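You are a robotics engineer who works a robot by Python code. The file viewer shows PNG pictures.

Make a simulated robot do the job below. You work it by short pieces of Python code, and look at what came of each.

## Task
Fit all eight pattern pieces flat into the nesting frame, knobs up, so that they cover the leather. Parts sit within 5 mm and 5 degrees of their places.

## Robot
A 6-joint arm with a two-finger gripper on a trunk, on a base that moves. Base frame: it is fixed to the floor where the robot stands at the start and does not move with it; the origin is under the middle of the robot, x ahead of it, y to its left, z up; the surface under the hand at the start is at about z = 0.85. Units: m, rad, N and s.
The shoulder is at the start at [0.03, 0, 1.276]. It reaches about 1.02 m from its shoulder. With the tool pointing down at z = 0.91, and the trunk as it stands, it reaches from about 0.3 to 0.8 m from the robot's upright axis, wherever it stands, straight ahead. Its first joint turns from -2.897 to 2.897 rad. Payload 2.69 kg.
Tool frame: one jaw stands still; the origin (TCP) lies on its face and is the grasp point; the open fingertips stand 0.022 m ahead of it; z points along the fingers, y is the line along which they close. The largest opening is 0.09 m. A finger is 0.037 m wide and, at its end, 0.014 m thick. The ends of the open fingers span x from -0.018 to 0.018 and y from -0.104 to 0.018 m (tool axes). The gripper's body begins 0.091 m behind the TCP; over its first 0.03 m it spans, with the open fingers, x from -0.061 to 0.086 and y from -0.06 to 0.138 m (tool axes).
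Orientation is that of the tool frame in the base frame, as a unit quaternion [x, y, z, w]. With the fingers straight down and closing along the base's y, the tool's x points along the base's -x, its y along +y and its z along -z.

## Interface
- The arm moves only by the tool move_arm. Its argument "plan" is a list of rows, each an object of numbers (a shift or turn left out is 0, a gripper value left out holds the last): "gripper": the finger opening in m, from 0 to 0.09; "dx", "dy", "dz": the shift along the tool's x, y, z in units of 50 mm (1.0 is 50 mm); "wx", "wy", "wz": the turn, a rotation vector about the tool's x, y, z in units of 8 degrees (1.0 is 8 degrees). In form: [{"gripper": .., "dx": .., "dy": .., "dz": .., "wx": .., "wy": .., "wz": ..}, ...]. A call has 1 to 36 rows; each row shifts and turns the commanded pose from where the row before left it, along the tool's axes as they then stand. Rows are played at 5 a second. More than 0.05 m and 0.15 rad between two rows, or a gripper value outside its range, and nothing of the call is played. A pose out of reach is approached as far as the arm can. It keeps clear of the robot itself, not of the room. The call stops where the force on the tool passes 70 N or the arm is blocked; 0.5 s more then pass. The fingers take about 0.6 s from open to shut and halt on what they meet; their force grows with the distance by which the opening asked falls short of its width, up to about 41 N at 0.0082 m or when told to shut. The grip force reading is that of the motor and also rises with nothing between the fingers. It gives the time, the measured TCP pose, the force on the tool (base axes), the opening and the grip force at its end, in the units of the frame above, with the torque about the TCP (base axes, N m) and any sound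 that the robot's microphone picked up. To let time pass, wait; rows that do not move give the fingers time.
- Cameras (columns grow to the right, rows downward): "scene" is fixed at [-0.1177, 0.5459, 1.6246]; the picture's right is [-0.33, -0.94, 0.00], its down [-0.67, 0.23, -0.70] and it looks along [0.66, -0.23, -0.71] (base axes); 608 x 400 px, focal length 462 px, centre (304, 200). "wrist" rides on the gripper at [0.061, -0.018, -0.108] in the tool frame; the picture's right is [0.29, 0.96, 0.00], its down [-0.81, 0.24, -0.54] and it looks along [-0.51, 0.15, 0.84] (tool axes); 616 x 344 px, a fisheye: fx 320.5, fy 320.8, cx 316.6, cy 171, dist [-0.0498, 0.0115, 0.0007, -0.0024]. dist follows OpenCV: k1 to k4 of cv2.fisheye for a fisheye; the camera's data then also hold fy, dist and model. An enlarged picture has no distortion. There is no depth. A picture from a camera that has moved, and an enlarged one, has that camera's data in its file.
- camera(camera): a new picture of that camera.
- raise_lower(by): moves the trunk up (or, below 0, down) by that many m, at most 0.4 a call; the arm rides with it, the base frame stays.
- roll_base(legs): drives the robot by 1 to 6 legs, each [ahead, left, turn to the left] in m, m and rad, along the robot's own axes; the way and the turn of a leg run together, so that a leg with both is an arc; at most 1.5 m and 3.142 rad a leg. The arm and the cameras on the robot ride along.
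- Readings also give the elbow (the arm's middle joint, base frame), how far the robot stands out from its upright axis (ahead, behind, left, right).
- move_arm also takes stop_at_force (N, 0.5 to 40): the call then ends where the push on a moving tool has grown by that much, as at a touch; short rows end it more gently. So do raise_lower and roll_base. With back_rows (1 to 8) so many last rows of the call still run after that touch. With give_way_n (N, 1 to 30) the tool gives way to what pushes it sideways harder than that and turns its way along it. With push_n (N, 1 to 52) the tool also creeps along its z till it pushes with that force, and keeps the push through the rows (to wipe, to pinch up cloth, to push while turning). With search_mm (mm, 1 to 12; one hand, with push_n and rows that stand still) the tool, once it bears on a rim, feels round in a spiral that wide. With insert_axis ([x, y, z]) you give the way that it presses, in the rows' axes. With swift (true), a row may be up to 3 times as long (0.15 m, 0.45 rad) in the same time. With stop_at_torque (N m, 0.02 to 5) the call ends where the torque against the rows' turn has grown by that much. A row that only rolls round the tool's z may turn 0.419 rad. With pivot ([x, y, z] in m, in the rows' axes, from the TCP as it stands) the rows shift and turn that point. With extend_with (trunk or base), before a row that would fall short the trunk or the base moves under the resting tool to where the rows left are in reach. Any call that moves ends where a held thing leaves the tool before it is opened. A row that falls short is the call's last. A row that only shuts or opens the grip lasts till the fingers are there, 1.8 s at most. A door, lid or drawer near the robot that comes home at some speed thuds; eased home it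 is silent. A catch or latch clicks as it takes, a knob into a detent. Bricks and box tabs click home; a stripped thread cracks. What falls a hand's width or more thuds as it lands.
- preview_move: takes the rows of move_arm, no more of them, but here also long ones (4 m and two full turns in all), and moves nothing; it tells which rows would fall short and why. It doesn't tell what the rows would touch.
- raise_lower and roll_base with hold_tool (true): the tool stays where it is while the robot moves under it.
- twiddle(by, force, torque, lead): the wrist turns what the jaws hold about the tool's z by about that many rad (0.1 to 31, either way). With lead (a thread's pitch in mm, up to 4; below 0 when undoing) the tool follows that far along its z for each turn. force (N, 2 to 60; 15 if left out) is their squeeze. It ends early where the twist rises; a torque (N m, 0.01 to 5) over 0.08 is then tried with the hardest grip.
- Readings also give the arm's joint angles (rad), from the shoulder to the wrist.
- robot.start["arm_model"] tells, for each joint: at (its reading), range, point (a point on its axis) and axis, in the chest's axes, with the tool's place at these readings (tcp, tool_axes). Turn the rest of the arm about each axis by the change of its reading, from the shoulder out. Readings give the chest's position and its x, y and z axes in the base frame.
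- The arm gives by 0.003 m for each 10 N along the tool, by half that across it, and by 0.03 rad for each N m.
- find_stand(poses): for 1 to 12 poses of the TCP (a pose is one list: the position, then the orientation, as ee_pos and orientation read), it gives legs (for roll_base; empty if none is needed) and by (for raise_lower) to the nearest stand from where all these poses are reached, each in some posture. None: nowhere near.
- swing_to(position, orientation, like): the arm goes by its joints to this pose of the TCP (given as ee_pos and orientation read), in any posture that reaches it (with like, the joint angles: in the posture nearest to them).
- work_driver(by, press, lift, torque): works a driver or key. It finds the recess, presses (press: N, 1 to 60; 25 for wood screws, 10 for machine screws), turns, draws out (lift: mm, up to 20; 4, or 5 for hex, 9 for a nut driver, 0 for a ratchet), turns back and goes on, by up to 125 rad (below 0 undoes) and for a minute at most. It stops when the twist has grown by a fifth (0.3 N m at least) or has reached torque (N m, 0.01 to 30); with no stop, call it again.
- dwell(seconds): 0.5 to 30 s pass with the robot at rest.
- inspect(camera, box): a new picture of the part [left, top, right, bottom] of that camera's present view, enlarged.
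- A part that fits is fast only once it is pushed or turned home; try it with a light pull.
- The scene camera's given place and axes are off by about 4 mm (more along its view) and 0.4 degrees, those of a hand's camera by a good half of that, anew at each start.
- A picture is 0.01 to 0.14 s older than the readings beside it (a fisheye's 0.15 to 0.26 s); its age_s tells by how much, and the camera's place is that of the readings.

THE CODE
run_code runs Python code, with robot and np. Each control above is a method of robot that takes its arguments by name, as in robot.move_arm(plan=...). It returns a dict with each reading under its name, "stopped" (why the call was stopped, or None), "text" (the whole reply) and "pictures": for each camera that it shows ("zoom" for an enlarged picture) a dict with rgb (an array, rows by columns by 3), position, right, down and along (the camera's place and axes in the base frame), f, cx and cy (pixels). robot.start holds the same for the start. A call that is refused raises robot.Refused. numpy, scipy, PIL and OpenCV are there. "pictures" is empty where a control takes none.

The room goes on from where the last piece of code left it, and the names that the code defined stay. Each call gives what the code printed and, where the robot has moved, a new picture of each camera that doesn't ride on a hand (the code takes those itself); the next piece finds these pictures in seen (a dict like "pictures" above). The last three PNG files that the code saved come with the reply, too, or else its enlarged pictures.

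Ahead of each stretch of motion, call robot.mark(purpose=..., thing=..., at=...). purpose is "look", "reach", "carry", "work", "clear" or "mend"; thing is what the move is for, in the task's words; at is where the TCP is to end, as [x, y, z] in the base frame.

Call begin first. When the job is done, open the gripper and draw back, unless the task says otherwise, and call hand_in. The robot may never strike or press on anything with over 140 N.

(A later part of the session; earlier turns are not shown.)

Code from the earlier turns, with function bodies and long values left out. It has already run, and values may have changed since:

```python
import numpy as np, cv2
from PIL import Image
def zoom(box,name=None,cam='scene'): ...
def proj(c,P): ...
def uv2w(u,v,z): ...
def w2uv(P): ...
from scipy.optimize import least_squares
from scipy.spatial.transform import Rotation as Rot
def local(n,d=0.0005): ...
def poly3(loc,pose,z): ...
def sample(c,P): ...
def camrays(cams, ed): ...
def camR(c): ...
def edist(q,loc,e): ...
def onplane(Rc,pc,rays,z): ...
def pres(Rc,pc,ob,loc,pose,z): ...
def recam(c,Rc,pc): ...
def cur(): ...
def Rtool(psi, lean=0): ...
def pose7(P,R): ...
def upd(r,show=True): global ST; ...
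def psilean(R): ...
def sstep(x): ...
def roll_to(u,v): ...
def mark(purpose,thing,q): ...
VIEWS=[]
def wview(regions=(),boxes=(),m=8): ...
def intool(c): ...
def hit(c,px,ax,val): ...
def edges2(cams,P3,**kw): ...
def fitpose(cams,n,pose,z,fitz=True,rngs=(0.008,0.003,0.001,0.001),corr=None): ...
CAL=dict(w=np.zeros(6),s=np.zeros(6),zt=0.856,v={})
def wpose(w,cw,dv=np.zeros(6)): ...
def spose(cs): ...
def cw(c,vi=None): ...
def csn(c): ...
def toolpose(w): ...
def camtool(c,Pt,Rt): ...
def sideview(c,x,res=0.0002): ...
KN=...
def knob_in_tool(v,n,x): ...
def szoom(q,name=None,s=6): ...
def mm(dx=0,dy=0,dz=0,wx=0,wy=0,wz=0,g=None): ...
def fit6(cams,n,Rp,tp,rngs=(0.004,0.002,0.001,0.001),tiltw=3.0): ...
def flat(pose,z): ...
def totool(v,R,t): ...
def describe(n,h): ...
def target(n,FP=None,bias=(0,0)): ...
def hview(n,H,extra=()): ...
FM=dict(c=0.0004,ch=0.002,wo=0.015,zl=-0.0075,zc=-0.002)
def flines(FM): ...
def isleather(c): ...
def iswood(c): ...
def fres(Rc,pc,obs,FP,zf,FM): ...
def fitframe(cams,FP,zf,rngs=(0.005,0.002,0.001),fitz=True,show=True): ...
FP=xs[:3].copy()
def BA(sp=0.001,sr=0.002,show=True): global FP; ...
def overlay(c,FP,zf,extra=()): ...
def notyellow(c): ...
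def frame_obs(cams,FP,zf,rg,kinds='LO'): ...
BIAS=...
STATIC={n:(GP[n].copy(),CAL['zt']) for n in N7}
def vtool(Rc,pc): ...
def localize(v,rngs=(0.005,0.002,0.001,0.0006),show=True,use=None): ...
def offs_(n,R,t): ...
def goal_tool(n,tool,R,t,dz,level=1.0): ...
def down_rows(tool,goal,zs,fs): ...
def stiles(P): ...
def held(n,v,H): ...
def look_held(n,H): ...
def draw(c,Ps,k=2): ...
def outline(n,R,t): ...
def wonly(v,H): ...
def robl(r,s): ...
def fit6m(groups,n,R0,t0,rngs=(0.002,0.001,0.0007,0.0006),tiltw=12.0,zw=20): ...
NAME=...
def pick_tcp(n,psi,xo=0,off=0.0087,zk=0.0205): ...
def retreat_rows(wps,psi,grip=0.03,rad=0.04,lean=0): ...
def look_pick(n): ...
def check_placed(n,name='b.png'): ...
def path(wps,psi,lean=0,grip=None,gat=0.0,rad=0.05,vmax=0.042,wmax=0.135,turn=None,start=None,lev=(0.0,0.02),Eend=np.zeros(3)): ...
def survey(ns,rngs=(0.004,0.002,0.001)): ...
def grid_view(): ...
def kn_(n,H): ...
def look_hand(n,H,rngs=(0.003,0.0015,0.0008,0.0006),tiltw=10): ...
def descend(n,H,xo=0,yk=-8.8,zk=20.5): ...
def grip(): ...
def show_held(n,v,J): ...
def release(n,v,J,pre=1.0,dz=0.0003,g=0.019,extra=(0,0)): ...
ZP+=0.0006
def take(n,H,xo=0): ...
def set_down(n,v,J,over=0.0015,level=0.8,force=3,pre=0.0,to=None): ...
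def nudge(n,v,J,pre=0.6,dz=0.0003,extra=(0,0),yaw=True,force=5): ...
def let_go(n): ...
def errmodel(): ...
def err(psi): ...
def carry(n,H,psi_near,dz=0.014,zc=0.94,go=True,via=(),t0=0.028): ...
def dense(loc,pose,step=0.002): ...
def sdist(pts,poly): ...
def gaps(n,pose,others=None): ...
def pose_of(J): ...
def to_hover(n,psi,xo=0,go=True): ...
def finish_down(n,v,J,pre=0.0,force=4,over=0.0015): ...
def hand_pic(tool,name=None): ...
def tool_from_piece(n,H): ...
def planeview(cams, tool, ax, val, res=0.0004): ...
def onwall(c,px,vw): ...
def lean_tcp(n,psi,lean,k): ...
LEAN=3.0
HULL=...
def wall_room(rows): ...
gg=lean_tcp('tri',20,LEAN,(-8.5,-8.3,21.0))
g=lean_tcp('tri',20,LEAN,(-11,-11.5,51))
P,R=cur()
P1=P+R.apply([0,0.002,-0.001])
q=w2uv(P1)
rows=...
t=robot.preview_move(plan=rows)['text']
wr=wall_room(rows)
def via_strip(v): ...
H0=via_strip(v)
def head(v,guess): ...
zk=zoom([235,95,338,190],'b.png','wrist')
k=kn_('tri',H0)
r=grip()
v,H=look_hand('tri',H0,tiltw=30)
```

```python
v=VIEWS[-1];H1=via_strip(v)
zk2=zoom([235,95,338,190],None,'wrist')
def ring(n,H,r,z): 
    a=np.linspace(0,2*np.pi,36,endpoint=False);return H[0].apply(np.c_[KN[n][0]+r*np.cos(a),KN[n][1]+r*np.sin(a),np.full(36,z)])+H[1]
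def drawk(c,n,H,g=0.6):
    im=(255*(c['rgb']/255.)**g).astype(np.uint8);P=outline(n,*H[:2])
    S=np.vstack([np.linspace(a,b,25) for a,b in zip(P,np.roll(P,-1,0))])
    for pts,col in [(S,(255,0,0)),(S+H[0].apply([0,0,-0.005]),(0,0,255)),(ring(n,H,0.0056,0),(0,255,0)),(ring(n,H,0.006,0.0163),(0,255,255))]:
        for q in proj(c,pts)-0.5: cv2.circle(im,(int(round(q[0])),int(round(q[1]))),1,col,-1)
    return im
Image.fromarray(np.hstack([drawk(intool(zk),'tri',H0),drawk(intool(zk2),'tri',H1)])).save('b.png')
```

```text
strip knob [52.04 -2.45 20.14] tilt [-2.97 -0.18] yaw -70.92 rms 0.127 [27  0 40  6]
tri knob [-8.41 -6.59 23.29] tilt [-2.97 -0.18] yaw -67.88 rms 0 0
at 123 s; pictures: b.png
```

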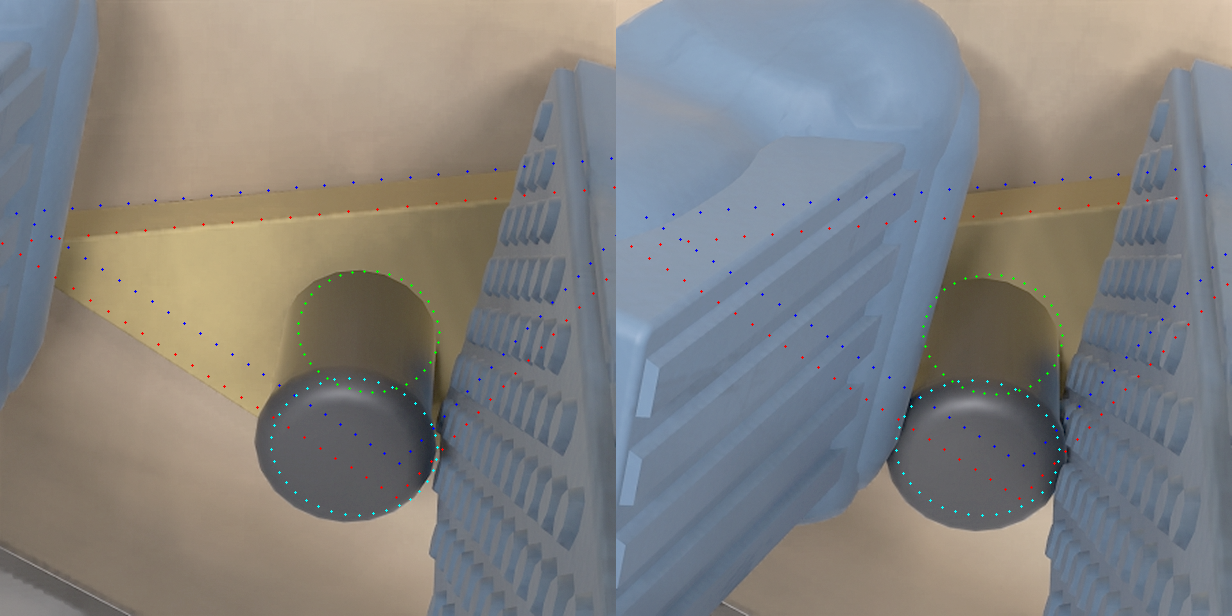

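```python
def prof_edge(c,q,nr,rng,sign=0):
    s=np.arange(-rng,rng,0.00002);pr=sample(c,q+s[:,None]*nr);k=9
    d=pr[2*k:]-pr[:-2*k];g=np.linalg.norm(d,axis=1)
    if sign: g=g*(np.sign(d.sum(1))==sign)
    j=g.argmax();w=np.clip(g-0.7*g[j],0,None)*(abs(np.arange(len(g))-j)<12)
    blue=(pr[:,2]>pr[:,0]+12).any()
    return None if g[j]<8 or blue else proj(c,q+nr*(w@s[k:-k])/w.sum())
def fit_tri(c,H,zk_,rs=None):
    c=dict(c);c['rgb']=cv2.GaussianBlur(c['rgb'],(0,0),0.8)
    n='tri';loc=local(n);R0=H[0];k0=kn_(n,H)/1000;K=np.r_[KN[n],0];x=np.zeros(9);base=np.array([0.0058,0.0064,0.0163]) if rs is None else rs
    def get(x): R=R0*Rot.from_rotvec(x[3:6]);return R,k0+x[:3]-R.apply(K)
    for rg in (0.0016,0.001,0.0007):
        R,t=get(x);rb,rh,zh=base+x[6:];E={'h':[],'b':[],'k':[]}
        nr=np.array([1,-1,0])/2**.5
        for q in np.linspace(loc[0],loc[1],110):
            e=prof_edge(c,R.apply(np.r_[q,0])+t,R.apply(nr),rg)
            if e is not None: E['h'].append(e)
        cl=R.inv().apply(c['position']-t)-K;a0=np.arctan2(cl[1],cl[0])
        for a in a0+np.linspace(-1.2,1.2,30):
            d=np.array([np.cos(a),np.sin(a),0])
            e=prof_edge(c,R.apply(K+rb*d)+t,R.apply(d),rg,1)
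            if e is not None: E['b'].append(e)
            e=prof_edge(c,R.apply(K-rh*d+[0,0,zh])+t,R.apply(-d),rg,1)
            if e is not None: E['k'].append(e)
        RY={k:camrays([c],[(0,0,e) for e in es])[0] for k,es in E.items() if len(es)>3}
        def f(y):
            R,t=get(y);rb,rh,zh=base+y[6:];Rc=R.inv().as_matrix()@camR(c);pc=R.inv().apply(c['position']-t)
            r=[edist(onplane(Rc,pc,RY['h'],0),loc,np.zeros(len(RY['h']),int)),np.linalg.norm(onplane(Rc,pc,RY['b'],0)[:,:2]-KN[n],axis=1)-rb]
            if 'k' in RY: r.append(np.linalg.norm(onplane(Rc,pc,RY['k'],zh)[:,:2]-KN[n],axis=1)-rh)
            return np.r_[robl(np.concatenate(r)*1000,0.05),(k0[2]+y[2]-zk_/1000)*(1e4 if rs is None else 400),y[3:5]*(1e3 if rs is None else 8),y[6:]*(1 if rs is None else 1e5)]
        s=least_squares(f,x,x_scale=0.001);x=s.x
    h=(*get(x),np.median(abs(s.fun[:-6])),{k:len(a) for k,a in E.items()});describe(n,h);return h,base+x[6:]
Ha,RSK=fit_tri(intool(zk),H0,21.7);print(RSK)
H,_=fit_tri(intool(zk2),Ha,21.8,RSK)
Rg,tg=flat(target('tri',bias=BIAS['tri']),ZP+0.014)
best=max(((min(gaps('tri',target('tri',bias=(a,b))).values()),a,b) for a in np.arange(-0.5,1.2,0.1) for b in np.arange(-0.5,1.2,0.1)));print(best)
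BIAS['tri']=(best[1]+0.1,best[2]+0.25);print(gaps('tri',target('tri',bias=BIAS['tri'])))
Rg,tg=flat(target('tri',bias=BIAS['tri']),ZP+0.015);psi=psilean(Rg*H[0].inv())[0]
g=w2uv(tg+Rg.apply(np.r_[KN['tri'],0])-Rtool(psi,3).apply(kn_('tri',H)/1000))+err(psi);q=w2uv(cur()[0])
rows=path([[q[0],q[1]-0.006,0.94],[g[0],g[1],0.94],g+[0,0,0.001]],psi,lean=3,rad=0.035,turn=(0.03,0.022),lev=(0.008,0.03))+[mm(dz=0.8),mm(dz=0.2)]
print(psi,g,robot.preview_move(plan=rows)['text'],wall_room(rows))
Image.fromarray(np.hstack([drawk(intool(zk),'tri',Ha),drawk(intool(zk2),'tri',H)])).save('c.png')
assert abs(psi-22.5)<3
mark('carry',NAME['tri'],g-[0,0,0.015]);r=upd(robot.move_arm(plan=rows))
def look_tri(H,zk_=21.8):
    v=grid_view();localize(v);c=intool(zoom([235,95,338,190],None,'wrist'));H,_=fit_tri(c,H,zk_,RSK);J=wonly(v,H);print(*offs_('tri',*J),gaps('tri',pose_of(J)))
    z=csn(szoom(w2uv(J[1])));v['sc']=[z]
    Image.fromarray(draw(z,[outline('tri',*J)],4)[450:1150,750:1650]).save('b.png')
    Image.fromarray(drawk(c,'tri',H,0.8)).save('a.png');return v,H,J
v,H,J=look_tri(H)
```

```text
tri knob [-7.92 -8.04 21.7 ] tilt [-3.02  0.25] yaw -67.59 rms 0.034 {'h': 71, 'b': 30, 'k': 30}
[0.0059 0.0063 0.0163]
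tri knob [-8.49 -7.19 21.8 ] tilt [-2.99  1.58] yaw -67.29 rms 0.037 {'h': 25, 'b': 19, 'k': 28}
(1.19, np.float64(0.2999999999999998), np.float64(-1.1102230246251565e-16))
{'frame': 1.03, 'body': 1.37, 'flap': 1.3}
23.147837051738236 [-0.1894  0.6311  0.8985] every row is in reach [ 18.  20.  33.  67. 103. 138. 173. 209. 244. 276. 301. 311. 311. 311. 311. 311.]
stop None t 127.3 uvz [-0.1884  0.6296  0.8967] psi 23.24 lean 3.13 roll 0.05 gap 0.0115 gf 23.8 F [0.2, 0.1, -0.3] T [0.0, 0.01, 0.03] {}
loc [ 1.8  2.6  0.2 -0.8  1.7  0.7] O2:0.04(19) C2:0.03(12) T2:0.05(15) O3:0.03(19) C3:0.04(19) T3:0.06(17) L4:0.03(24) C4:0.03(55) T4:0.06(54) body:0.09(91) flap:0.08(42) card:0.03(25) ell:0.06(88) trap:0.10(25) strip:0.09(45)
tri knob [-8.53 -7.23 21.91] tilt [-2.44  2.24] yaw -67.23 rms 0.028 {'h': 24, 'b': 21, 'k': 27}
[ 1.5146 -0.8327 13.2995] [ 1.3713 -1.8147 -0.1482] {'frame': 1.84, 'body': 2.8, 'flap': -0.44}
at 127 s; pictures: scene, c.png, b.png, a.png
```

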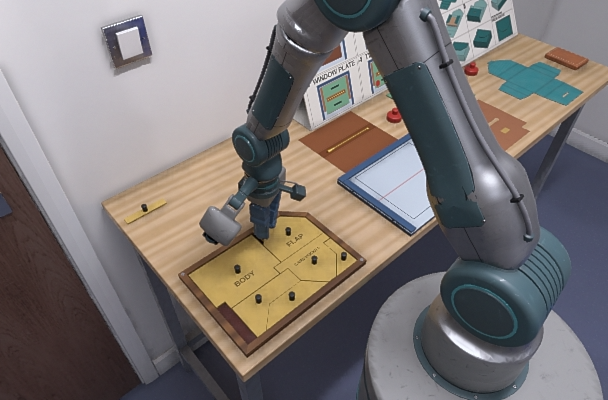

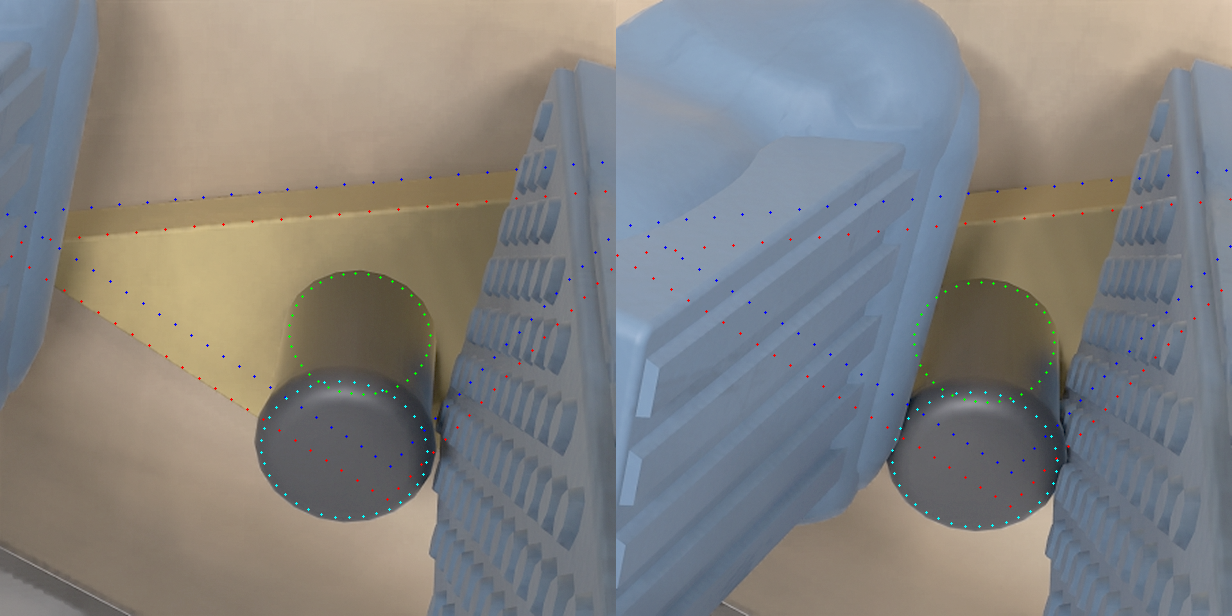

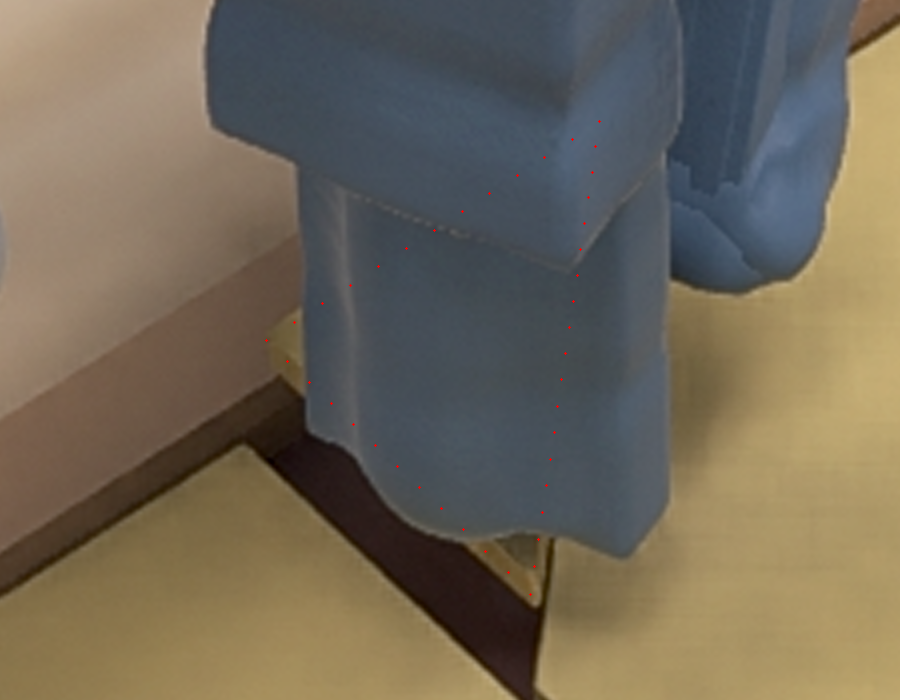

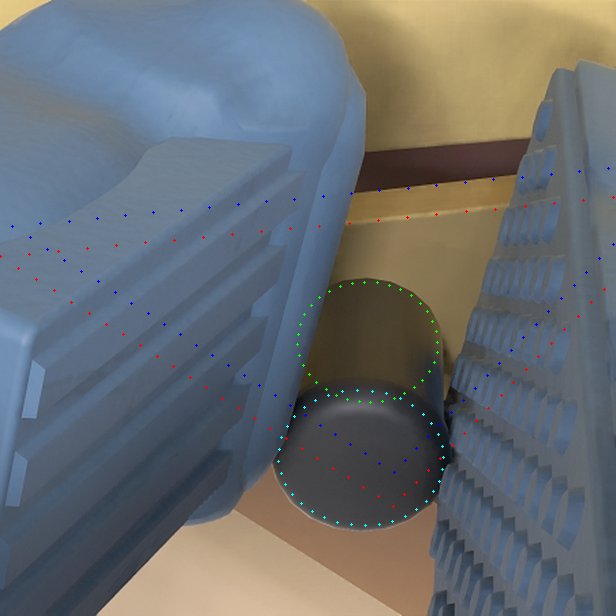

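```python
r=finish_down('tri',v,J,over=0.001)
v,H,J=look_tri(H)
```

```text
stop None t 130.0 uvz [-0.1912  0.6311  0.8848] psi 23.39 lean 3.02 roll 0.09 gap 0.0115 gf 24.0 F [-0.6, 0.9, 0.1] T [-0.01, -0.02, 0.0] {}
loc [ 3.4  2.3  2.  -0.8  1.5  2. ] O2:0.04(18) C2:0.03(14) T2:0.05(14) O3:0.03(21) C3:0.03(20) T3:0.10(20) L4:0.03(20) C4:0.02(50) T4:0.08(50) body:0.07(98) flap:0.08(41) card:0.02(25) ell:0.06(78) trap:0.14(18) strip:0.06(19)
tri knob [-8.41 -7.32 21.68] tilt [-2.01  2.41] yaw -68.51 rms 0.022 {'h': 25, 'b': 21, 'k': 27}
[-0.1478  1.1413  0.3867] [ 1.8028 -1.8362  1.1272] {'frame': -0.62, 'body': 1.02, 'flap': 1.69}
at 130 s; pictures: scene, b.png, a.png
```

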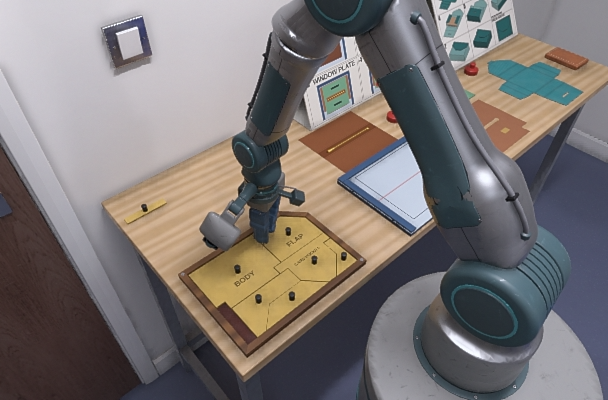

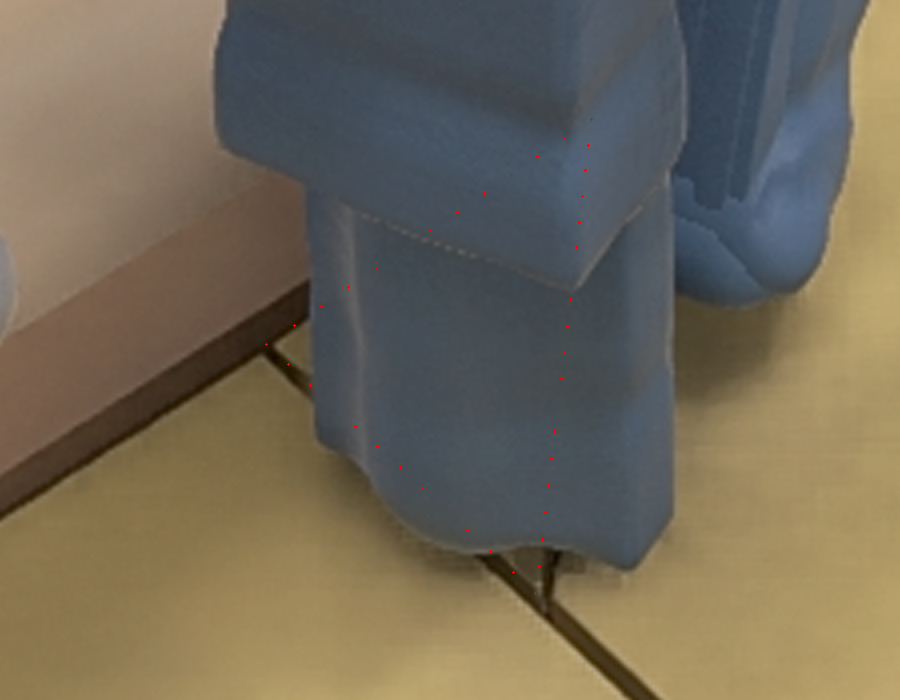

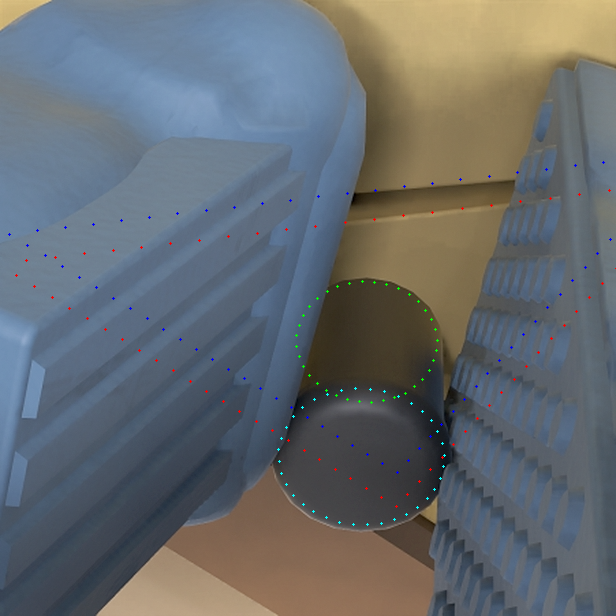

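```python
survey(['strip'])
mark('clear',NAME['tri'],w2uv(cur()[0]))
r=upd(robot.move_arm(plan=[mm(dx=0.5,dy=0.3,g=0.019)]))
to_hover('strip',30,xo=-0.006)
check_placed('tri')
v,H=look_pick('strip')
```

```text
strip moved [-0. -0.] -0.03 0.088 [46  6 40  6]
stop None t 130.8 uvz [-0.1913  0.6311  0.8846] psi 23.24 lean 2.98 roll -0.01 gap 0.0194 gf 0.1 F [0.1, -1.3, 2.8] T [-0.02, 0.07, 0.01] {}
15 every row is in reach [-0.3424  0.8686  0.9072]
stop None t 134.4 uvz [-0.3441  0.8683  0.9064] psi 30.16 lean 0.10 roll -0.05 gap 0.0304 gf 0.0 F [-0.4, 0.0, 0.7] T [-0.01, 0.01, 0.01] {}
tri placed: off [0.05 0.27] 0.85 0.034 [24  8 16]
strip knob [ -5.29 -10.62  50.78] tilt [ 0.   -0.15] yaw -60.22 rms 0.043 [21  6 15  0]
[-0.3368  0.8794  0.0058  0.8552] [-0.34    0.8785  0.0057]
at 134 s; pictures: scene, b.png, a.png
```

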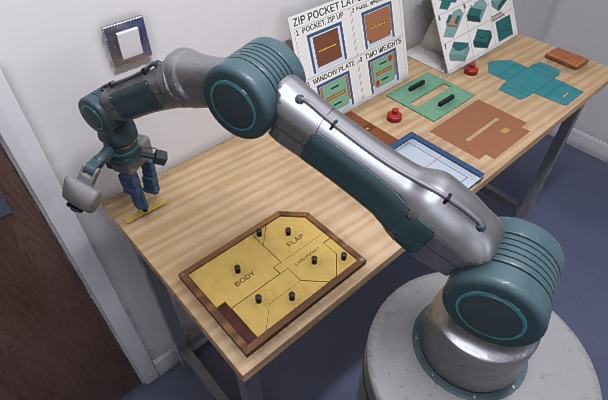

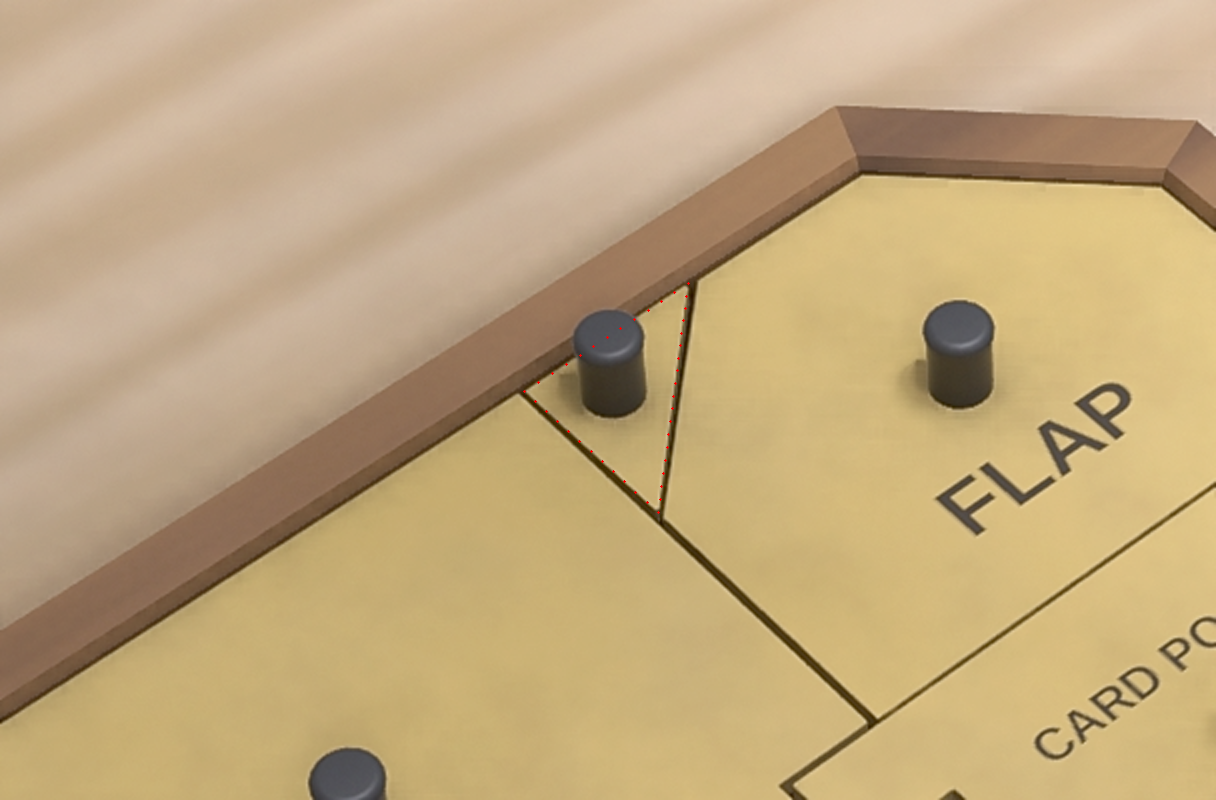

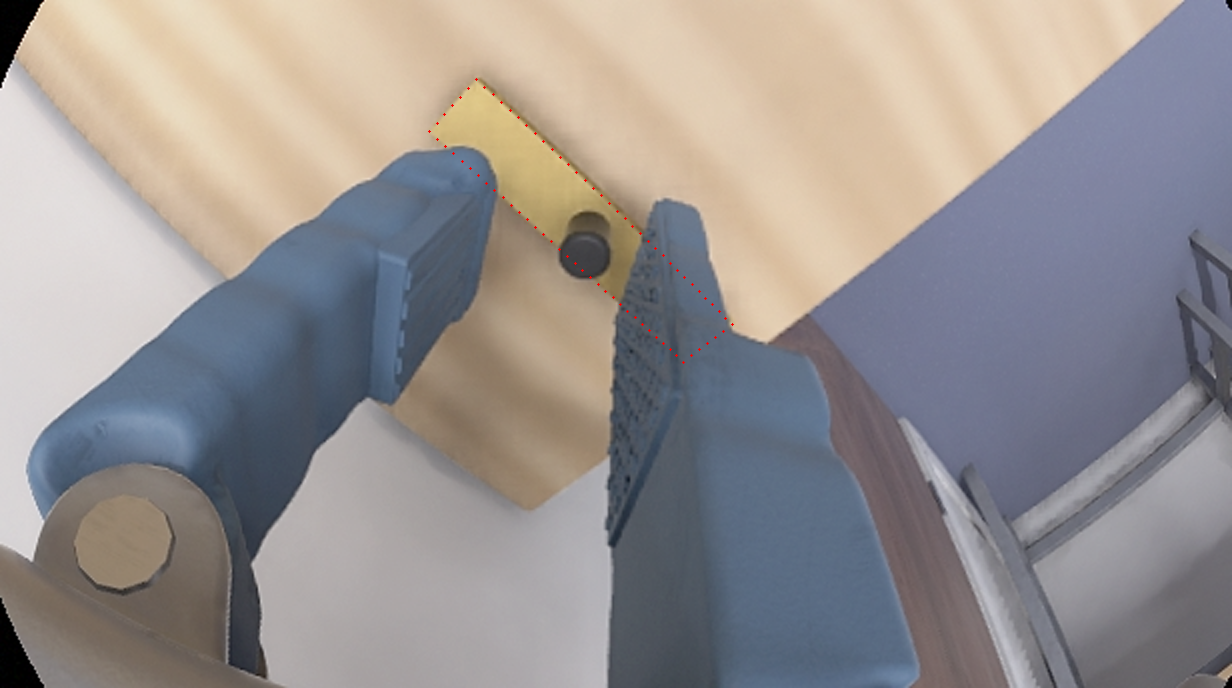

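```python
check_placed('body',None);check_placed('ell',None)
r,H=descend('strip',H,-6,yk=-8.4,zk=20.7);Hp=H
v,H=look_hand('strip',H,tiltw=300)
k=kn_('strip',H);assert abs(k[0]+6)<2.5 and -10.2<k[1] and k[2]<22.3,k
r=grip()
v=grid_view();H2=fit6([intool(c) for c in v['cams']],'strip',H[0],H[1]+[0,(-7-k[1])/1000,0],rngs=(0.002,0.001,0.0007),tiltw=30)
if H2: describe('strip',H2);H=H2
Image.fromarray(draw(intool(v['w']),[outline('strip',*H[:2])])).save('a.png');szoom(w2uv(cur()[0])-[0,0,0.01],'b.png');
```

```text
body placed: off [-0.07  0.22] 0.0 0.026 [46  7  6 56  6  6 46 76]
ell placed: off [ 0.53 -0.09] -0.11 0.065 [66 36  6 25 36 16]
stop None t 136.1 uvz [-0.3401  0.8681  0.8777] psi 30.16 lean 0.10 roll -0.05 gap 0.0304 gf 0.1 F [-0.4, -0.4, 1.1] T [-0.03, 0.0, 0.0] {}
strip knob [-8.   -9.62 25.25] tilt [ 0.   -0.15] yaw -60.4 rms 0.072 [20  3 12  0]
Traceback (most recent call last):
  File "code67", line 5, in <module>
    k=kn_('strip',H);assert abs(k[0]+6)<2.5 and -10.2<k[1] and k[2]<22.3,k
                            ^^^^^^^^^^^^^^^^^^^^^^^^^^^^^^^^^^^^^^^^^^^^
AssertionError: [-8.0033 -9.6203 25.2465]
at 136 s; pictures: scene, a.png
```

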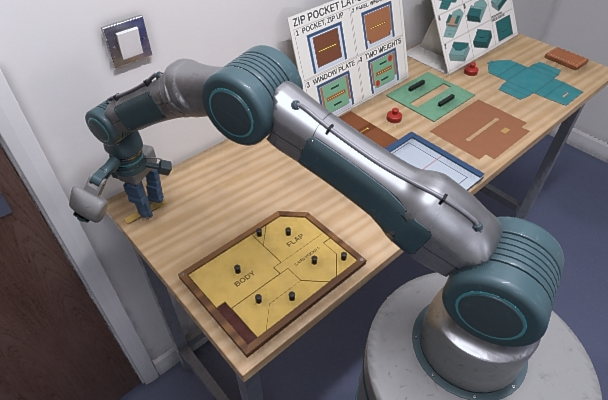

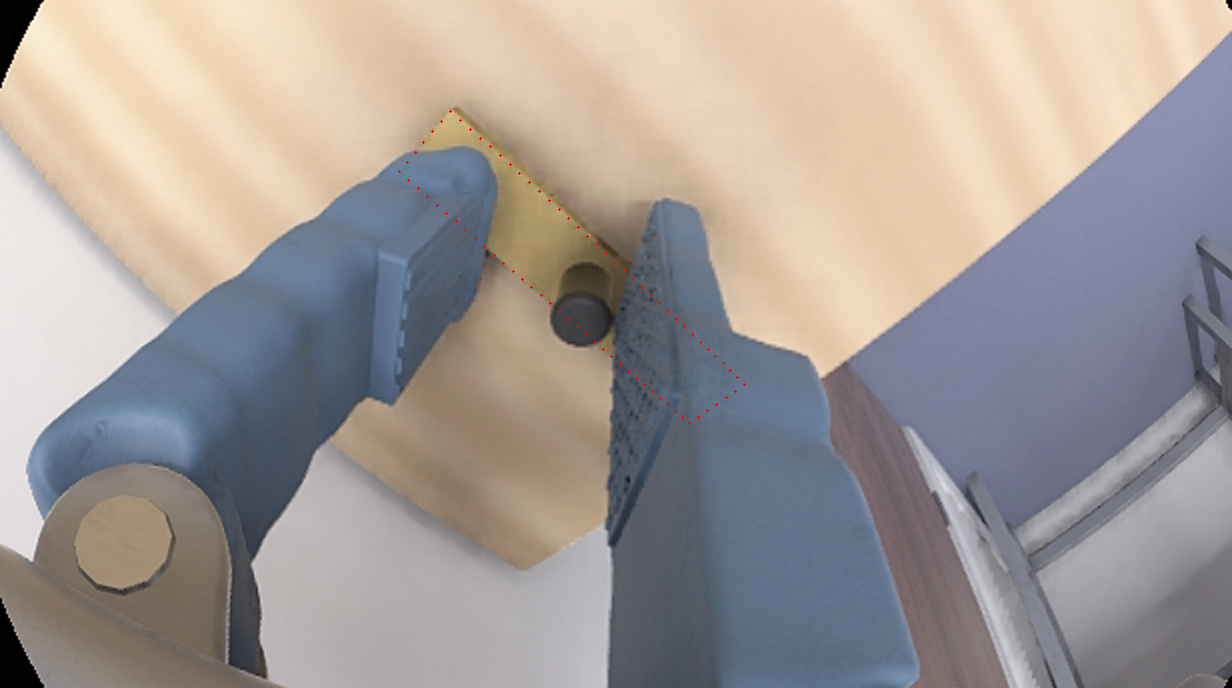

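```python
def fit_knob(n,c,H,zk_,edges_=(0,),zw=400,tw=8):
    c=dict(c);c['rgb']=cv2.GaussianBlur(c['rgb'],(0,0),0.8)
    loc=local(n);R0=H[0];k0=kn_(n,H)/1000;K=np.r_[KN[n],0];x=np.zeros(6);rb,rh,zh=RSK
    def get(x): R=R0*Rot.from_rotvec(x[3:6]);return R,k0+x[:3]-R.apply(K)
    for rg in (0.0014,0.001,0.0006):
        R,t=get(x);E={'h':[],'b':[],'k':[]};ei=[]
        for e_ in edges_:
            a,b=loc[e_],loc[(e_+1)%len(loc)];L=np.linalg.norm(b-a);d=(b-a)/L
            for q in np.linspace(a,b,int(L/0.0007)):
                Q=R.apply(np.r_[q,0])+t;px=proj(c,Q)
                if px.min()<25 or px.max()>590: continue
                e=prof_edge(c,Q,R.apply([d[1],-d[0],0]),min(rg,0.0008))
                if e is not None: E['h'].append(e);ei.append(e_)
        cl=R.inv().apply(c['position']-t)-K;a0=np.arctan2(cl[1],cl[0])
        for a in a0+np.linspace(-1.2,1.2,30):
            d=np.array([np.cos(a),np.sin(a),0])
            e=prof_edge(c,R.apply(K+rb*d)+t,R.apply(d),rg,1)
            if e is not None: E['b'].append(e)
            e=prof_edge(c,R.apply(K-rh*d+[0,0,zh])+t,R.apply(-d),rg,1)
            if e is not None: E['k'].append(e)
        RY={k:camrays([c],[(0,0,e) for e in es])[0] for k,es in E.items() if len(es)>3}
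        def f(y):
            R,t=get(y);Rc=R.inv().as_matrix()@camR(c);pc=R.inv().apply(c['position']-t)
            r=[edist(onplane(Rc,pc,RY['h'],0),loc,np.array(ei)),np.linalg.norm(onplane(Rc,pc,RY['b'],0)[:,:2]-KN[n],axis=1)-rb]
            if 'k' in RY: r.append(np.linalg.norm(onplane(Rc,pc,RY['k'],zh)[:,:2]-KN[n],axis=1)-rh)
            return np.r_[robl(np.concatenate(r)*1000,0.05),(k0[2]+y[2]-zk_/1000)*zw,y[3:5]*tw]
        s=least_squares(f,x,x_scale=0.001);x=s.x
    h=(*get(x),np.median(abs(s.fun[:-3])),{k:len(a) for k,a in E.items()});describe(n,h);return h
c=intool(zoom([235,95,338,190],None,'wrist'))
Hk=fit_knob('strip',c,Hp,21,zw=5,tw=1000)
Image.fromarray(drawk(c,'strip',Hk,0.8)).save('a.png');szoom(w2uv(cur()[0])-[0,0,0.01],'b.png');
```

```text
strip knob [-7.12 -8.7  22.75] tilt [ 0.   -0.15] yaw -60.12 rms 0.027 {'h': 42, 'b': 27, 'k': 30}
at 136 s; pictures: a.png, b.png
```

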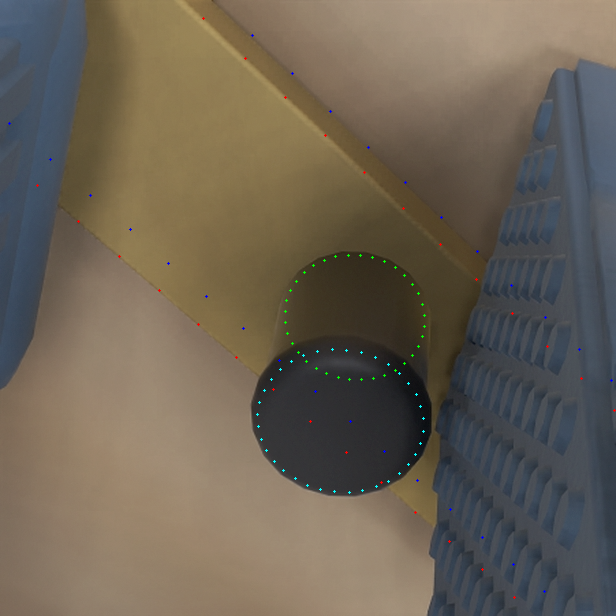

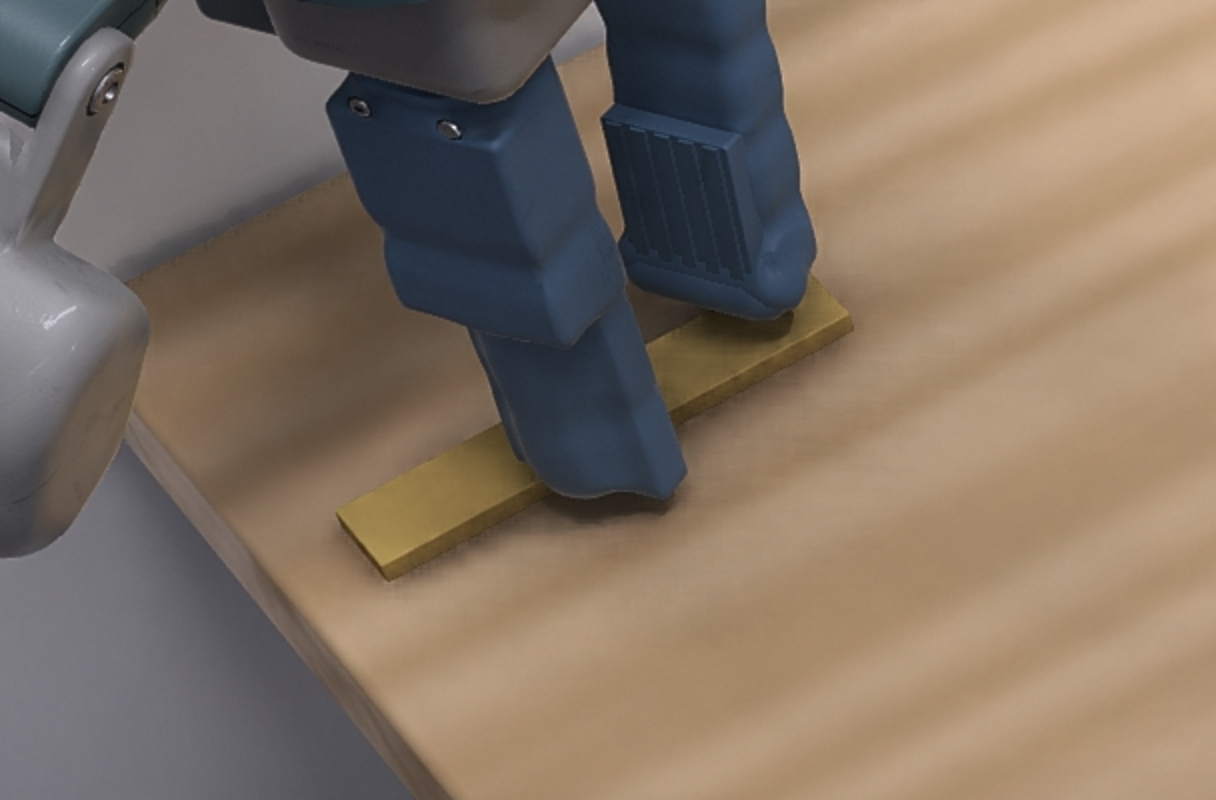

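```python
r=upd(robot.move_arm(plan=[mm(dy=-0.3,dz=1.0),mm(dy=-0.1,dz=0.8)],stop_at_force=3))
r=grip();assert 0.010<r['finger_gap']<0.0135 and r['gripper_force']>15
c=intool(zoom([235,95,338,190],None,'wrist'))
H=fit_knob('strip',c,(Hk[0],Hk[1]+[0,0.0016,-0.0018]),20.9,zw=100)
Image.fromarray(drawk(c,'strip',H,0.8)).save('a.png');szoom(w2uv(cur()[0])-[0,0,0.01],'b.png');
best=max(((min(gaps('strip',target('strip',bias=(a,b))).values()),a,b) for a in np.arange(-0.8,0.8,0.1) for b in np.arange(-0.8,0.8,0.1)));print(best)
```

```text
stop stopped in row 2: the force on the tool changed by as much as was asked; the commanded pose now lies on the row's line, as far along as the tool got t 137.1 uvz [-0.3405  0.8682  0.8777] psi 30.16 lean 0.10 roll -0.05 gap 0.0304 gf 0.0 F [-0.5, -0.1, 0.2] T [0.0, 0.0, 0.01] {}
stop None t 138.7 uvz [-0.3398  0.8679  0.8778] psi 30.16 lean 0.26 roll 0.00 gap 0.0111 gf 24.0 F [0.1, -0.3, 2.3] T [0.02, -0.01, -0.04] {}
strip knob [-6.97 -6.72 21.2 ] tilt [0.09 0.03] yaw -62.46 rms 0.026 {'h': 14, 'b': 24, 'k': 27}
(1.14, np.float64(-0.1000000000000002), np.float64(0.4999999999999998))
at 139 s; pictures: scene, a.png, b.png
```

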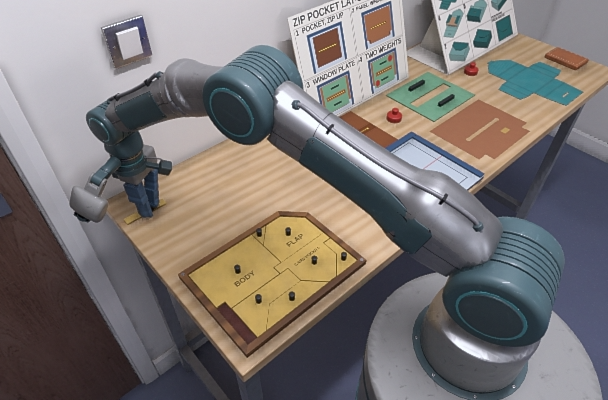

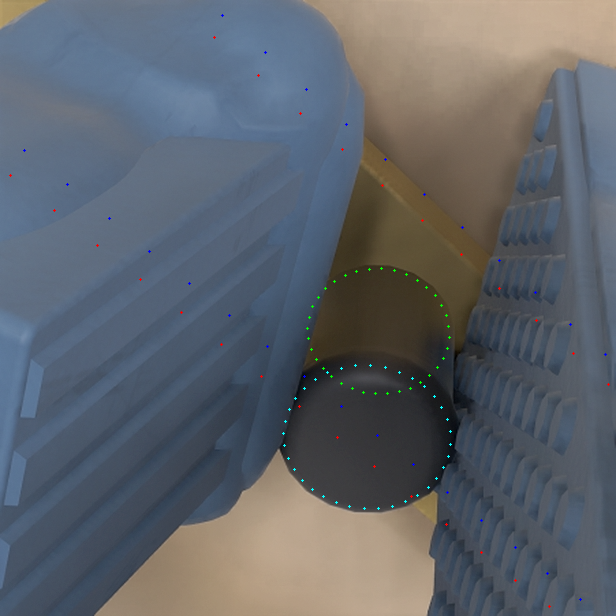

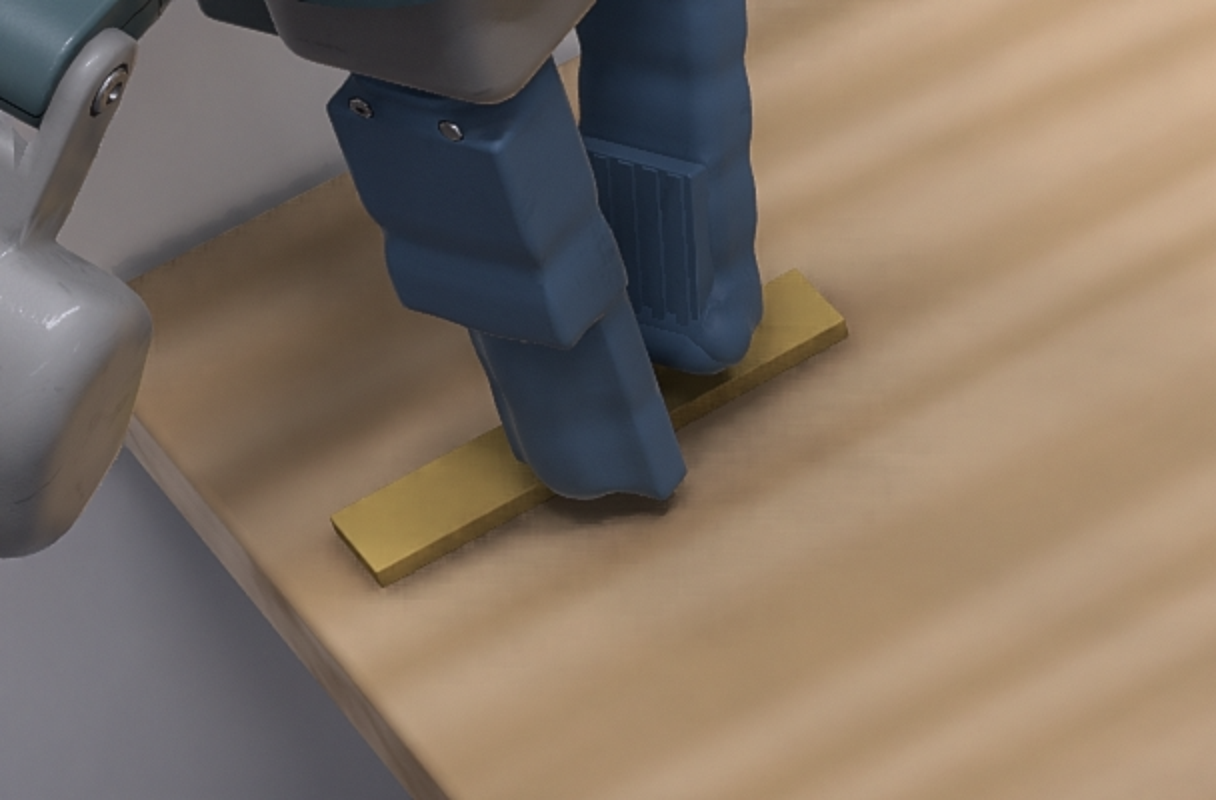

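```python
ps,z_=STATIC['strip'];o=fitpose(stiles(poly3(local('strip'),ps,z_)),'strip',ps+[-0.0014,-0.0008,0],z_,False,rngs=(0.0015,0.001,0.0007));print(o[0],np.degrees(o[0][2]-ps[2]),o[2],o[3])
Rn=Hp[0]*Rot.from_euler('z',o[0][2]-ps[2]);H=(Rn,np.array([-6.6,-6.8,20.4])/1000-Rn.apply(np.r_[KN['strip'],0]),0,0);describe('strip',H)
BIAS['strip']=(0.1,0.3);print(gaps('strip',target('strip',bias=BIAS['strip'])))
del STATIC['strip']
carry('strip',H,120,dz=0.015)
def look_strip(H):
    v=grid_view();localize(v);J0=wonly(v,H);print('as gripped',*offs_('strip',*J0))
    v['sc']=stiles(outline('strip',*J0))
    J=fit6m([(v['mc'],1),(v['sc'],0.8)],'strip',*J0,tiltw=15,zw=200);print('both',*offs_('strip',*J[:2]),J[2],J[3],gaps('strip',pose_of(J)))
    Pt,Rt=v['tool'];H2=(Rt.inv()*J[0],Rt.inv().apply(J[1]-Pt),0,0);describe('strip',H2)
    Image.fromarray(draw(recam(v['w'],*v['pose']),[outline('strip',*J[:2])])).save('a.png')
    Image.fromarray(draw(v['sc'][0],[outline('strip',*J[:2])])).save('b.png');return v,H2,J
v,H,J=look_strip(H)
```

```text
[-0.3411  0.8778  0.0056  0.8562] -0.006120885775486958 0.09437317773384 [25  6 18  6]
strip knob [-6.6 -6.8 20.4] tilt [ 0.   -0.15] yaw -60.21 rms 0 0
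{'frame': 1.38, 'body': 0.94, 'ell': 1.58}
20 every row is in reach [-0.3402  0.506   0.8975] 120.13935922739057
stop None t 142.7 uvz [-0.3393  0.5059  0.8968] psi 119.89 lean 0.15 roll -0.07 gap 0.0111 gf 24.3 F [0.0, 0.1, -0.6] T [0.02, -0.03, 0.01] {}
[-0.96, 0.485, 0.0, 2.311, 0.009, 0.342, -1.531]
loc [ 0.  -1.4  0.1  0.2  0.   0.1] O0:0.02(11) ell:0.01(14) trap:0.03(14)
as gripped [ 5.4757  5.8862 13.3428] [-0.0582  0.1183 -0.3888]
both [ 7.079   6.0513 13.3393] [-0.0509  0.1196 -0.2048] [0.002, 'scene-wrist', array([ 0.,  0., -0.])] [[14, 6, 0, 0]] {'frame': 7.56, 'body': -7.82, 'ell': -5.46}
strip knob [-5.13 -6.15 20.4 ] tilt [-0.   -0.14] yaw -60.39 rms 0 0
at 143 s; pictures: scene, a.png, b.png
```

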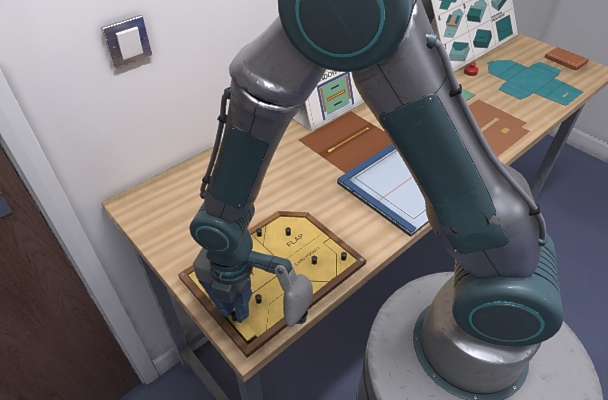

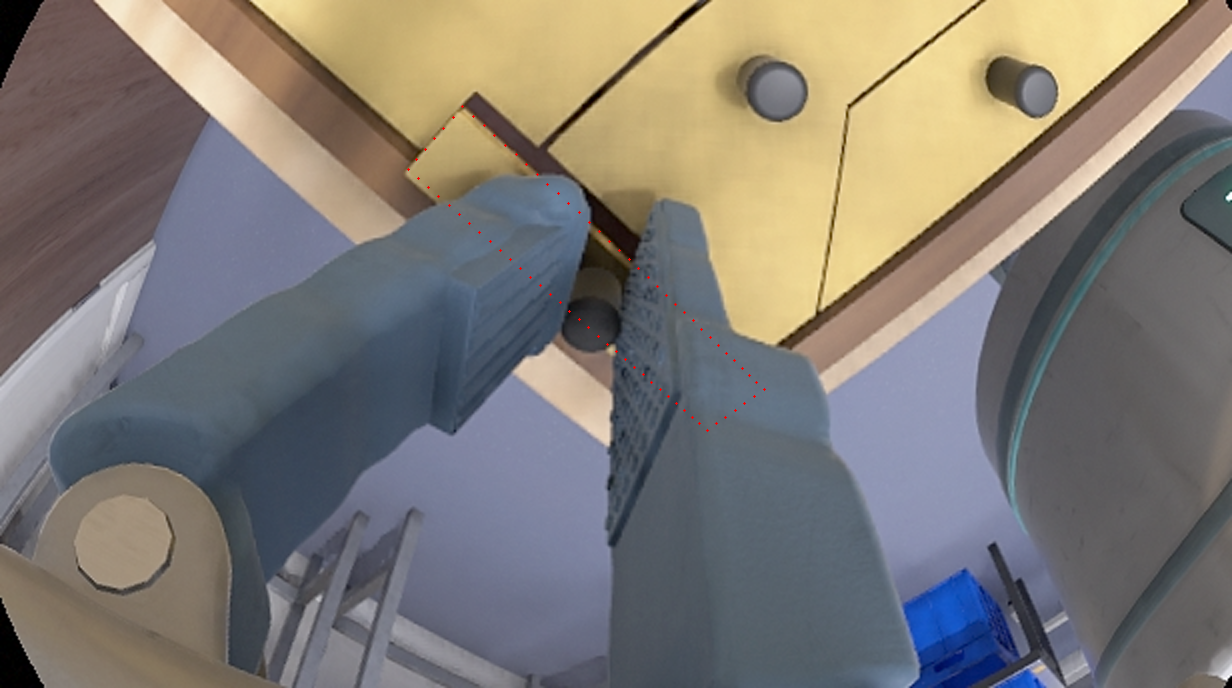

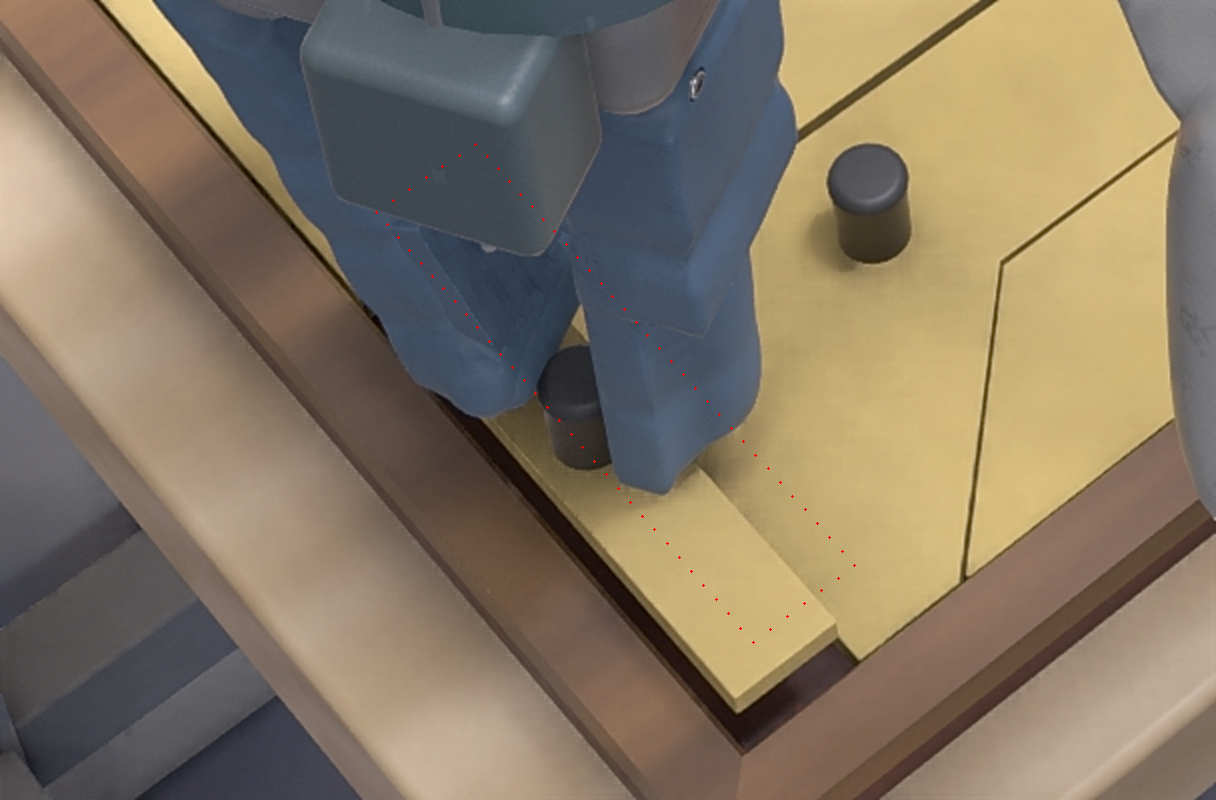

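```python
def localize(v,rngs=(0.004,0.002,0.001,0.0007,0.0006),show=True):
    Pt,Rt=toolpose(v['w']);e=err(psilean(Rt)[0]);pc0=v['w']['position']-uv2w(*e)
    dv=np.r_[camR(v['w']).T@(pc0-wpose(v['w'],CAL['w'])[1]),0,0,0];d0=dv.copy()
    for it,rg in enumerate(rngs):
        Rc,pc=wpose(v['w'],CAL['w'],dv);cs=[recam(c,Rc,pc) for c in v['cams']]
        fo=frame_obs(cs,FP,CAL['zf'],rg,'LOCT' if it>=2 else 'LO');po=[]
        for n,(ps,z) in STATIC.items():
            ed=edges2(cs,poly3(local(n),ps,z),rng=rg,step=0.003)
            if len(ed)>10: po.append((n,camrays(cs,ed),local(n),ps,z))
        def f(y,det=False):
            Rc,pc=wpose(v['w'],CAL['w'],y)
            r=fres(Rc,pc,fo,FP,CAL['zf'],FM)+[pres(Rc,pc,ob,loc,ps,z)*1000 for n,ob,loc,ps,z in po]
            return r if det else np.concatenate(r+[(y[:3]-d0[:3])/0.002*0.2,y[3:]/(0.002 if it else 0.0002)*0.2])
        s=least_squares(f,dv,loss='soft_l1' if it<2 else 'cauchy',f_scale=0.15,x_scale=0.001);dv=s.x
    names=['%s%d'%(k,e) for k,e,ob in fo]+[a[0] for a in po]
    print('loc',(dv*1000).round(1),' '.join('%s:%.2f(%d)'%(n,np.median(abs(r)),len(r)) for n,r in zip(names,f(dv,True))))
    v['pose']=wpose(v['w'],CAL['w'],dv);v['mc']=[recam(c,*v['pose']) for c in v['cams']];v['tool']=vtool(*v['pose'])
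    return v['tool']
H=(Rn,np.array([-6.6,-6.8,20.4])/1000-Rn.apply(np.r_[KN['strip'],0]),0,0)
v,H,J=look_strip(H)
```

```text
loc [-1.8  6.5  3.3 -0.7  6.2  2.3] O0:0.02(48) C0:0.09(51) T0:0.05(50) O4:0.03(41) C4:0.06(27) T4:0.03(23) body:0.10(47) ell:0.05(61) trap:0.23(81)
as gripped [-1.0395  0.3097 14.914 ] [-0.3468 -0.115  -0.3044]
both [-0.1744  0.3674 14.0297] [-0.0634  0.47   -0.2488] [0.007, 0.04, 'scene-wrist', array([-0.85, -0.26, -0.18])] [[13, 6, 0, 0], [16, 0, 20, 6]] {'frame': 1.0, 'body': 0.9, 'ell': 1.78}
strip knob [-5.82 -6.42 21.28] tilt [0.37 0.39] yaw -60.27 rms 0 0
at 143 s; pictures: a.png, b.png
```

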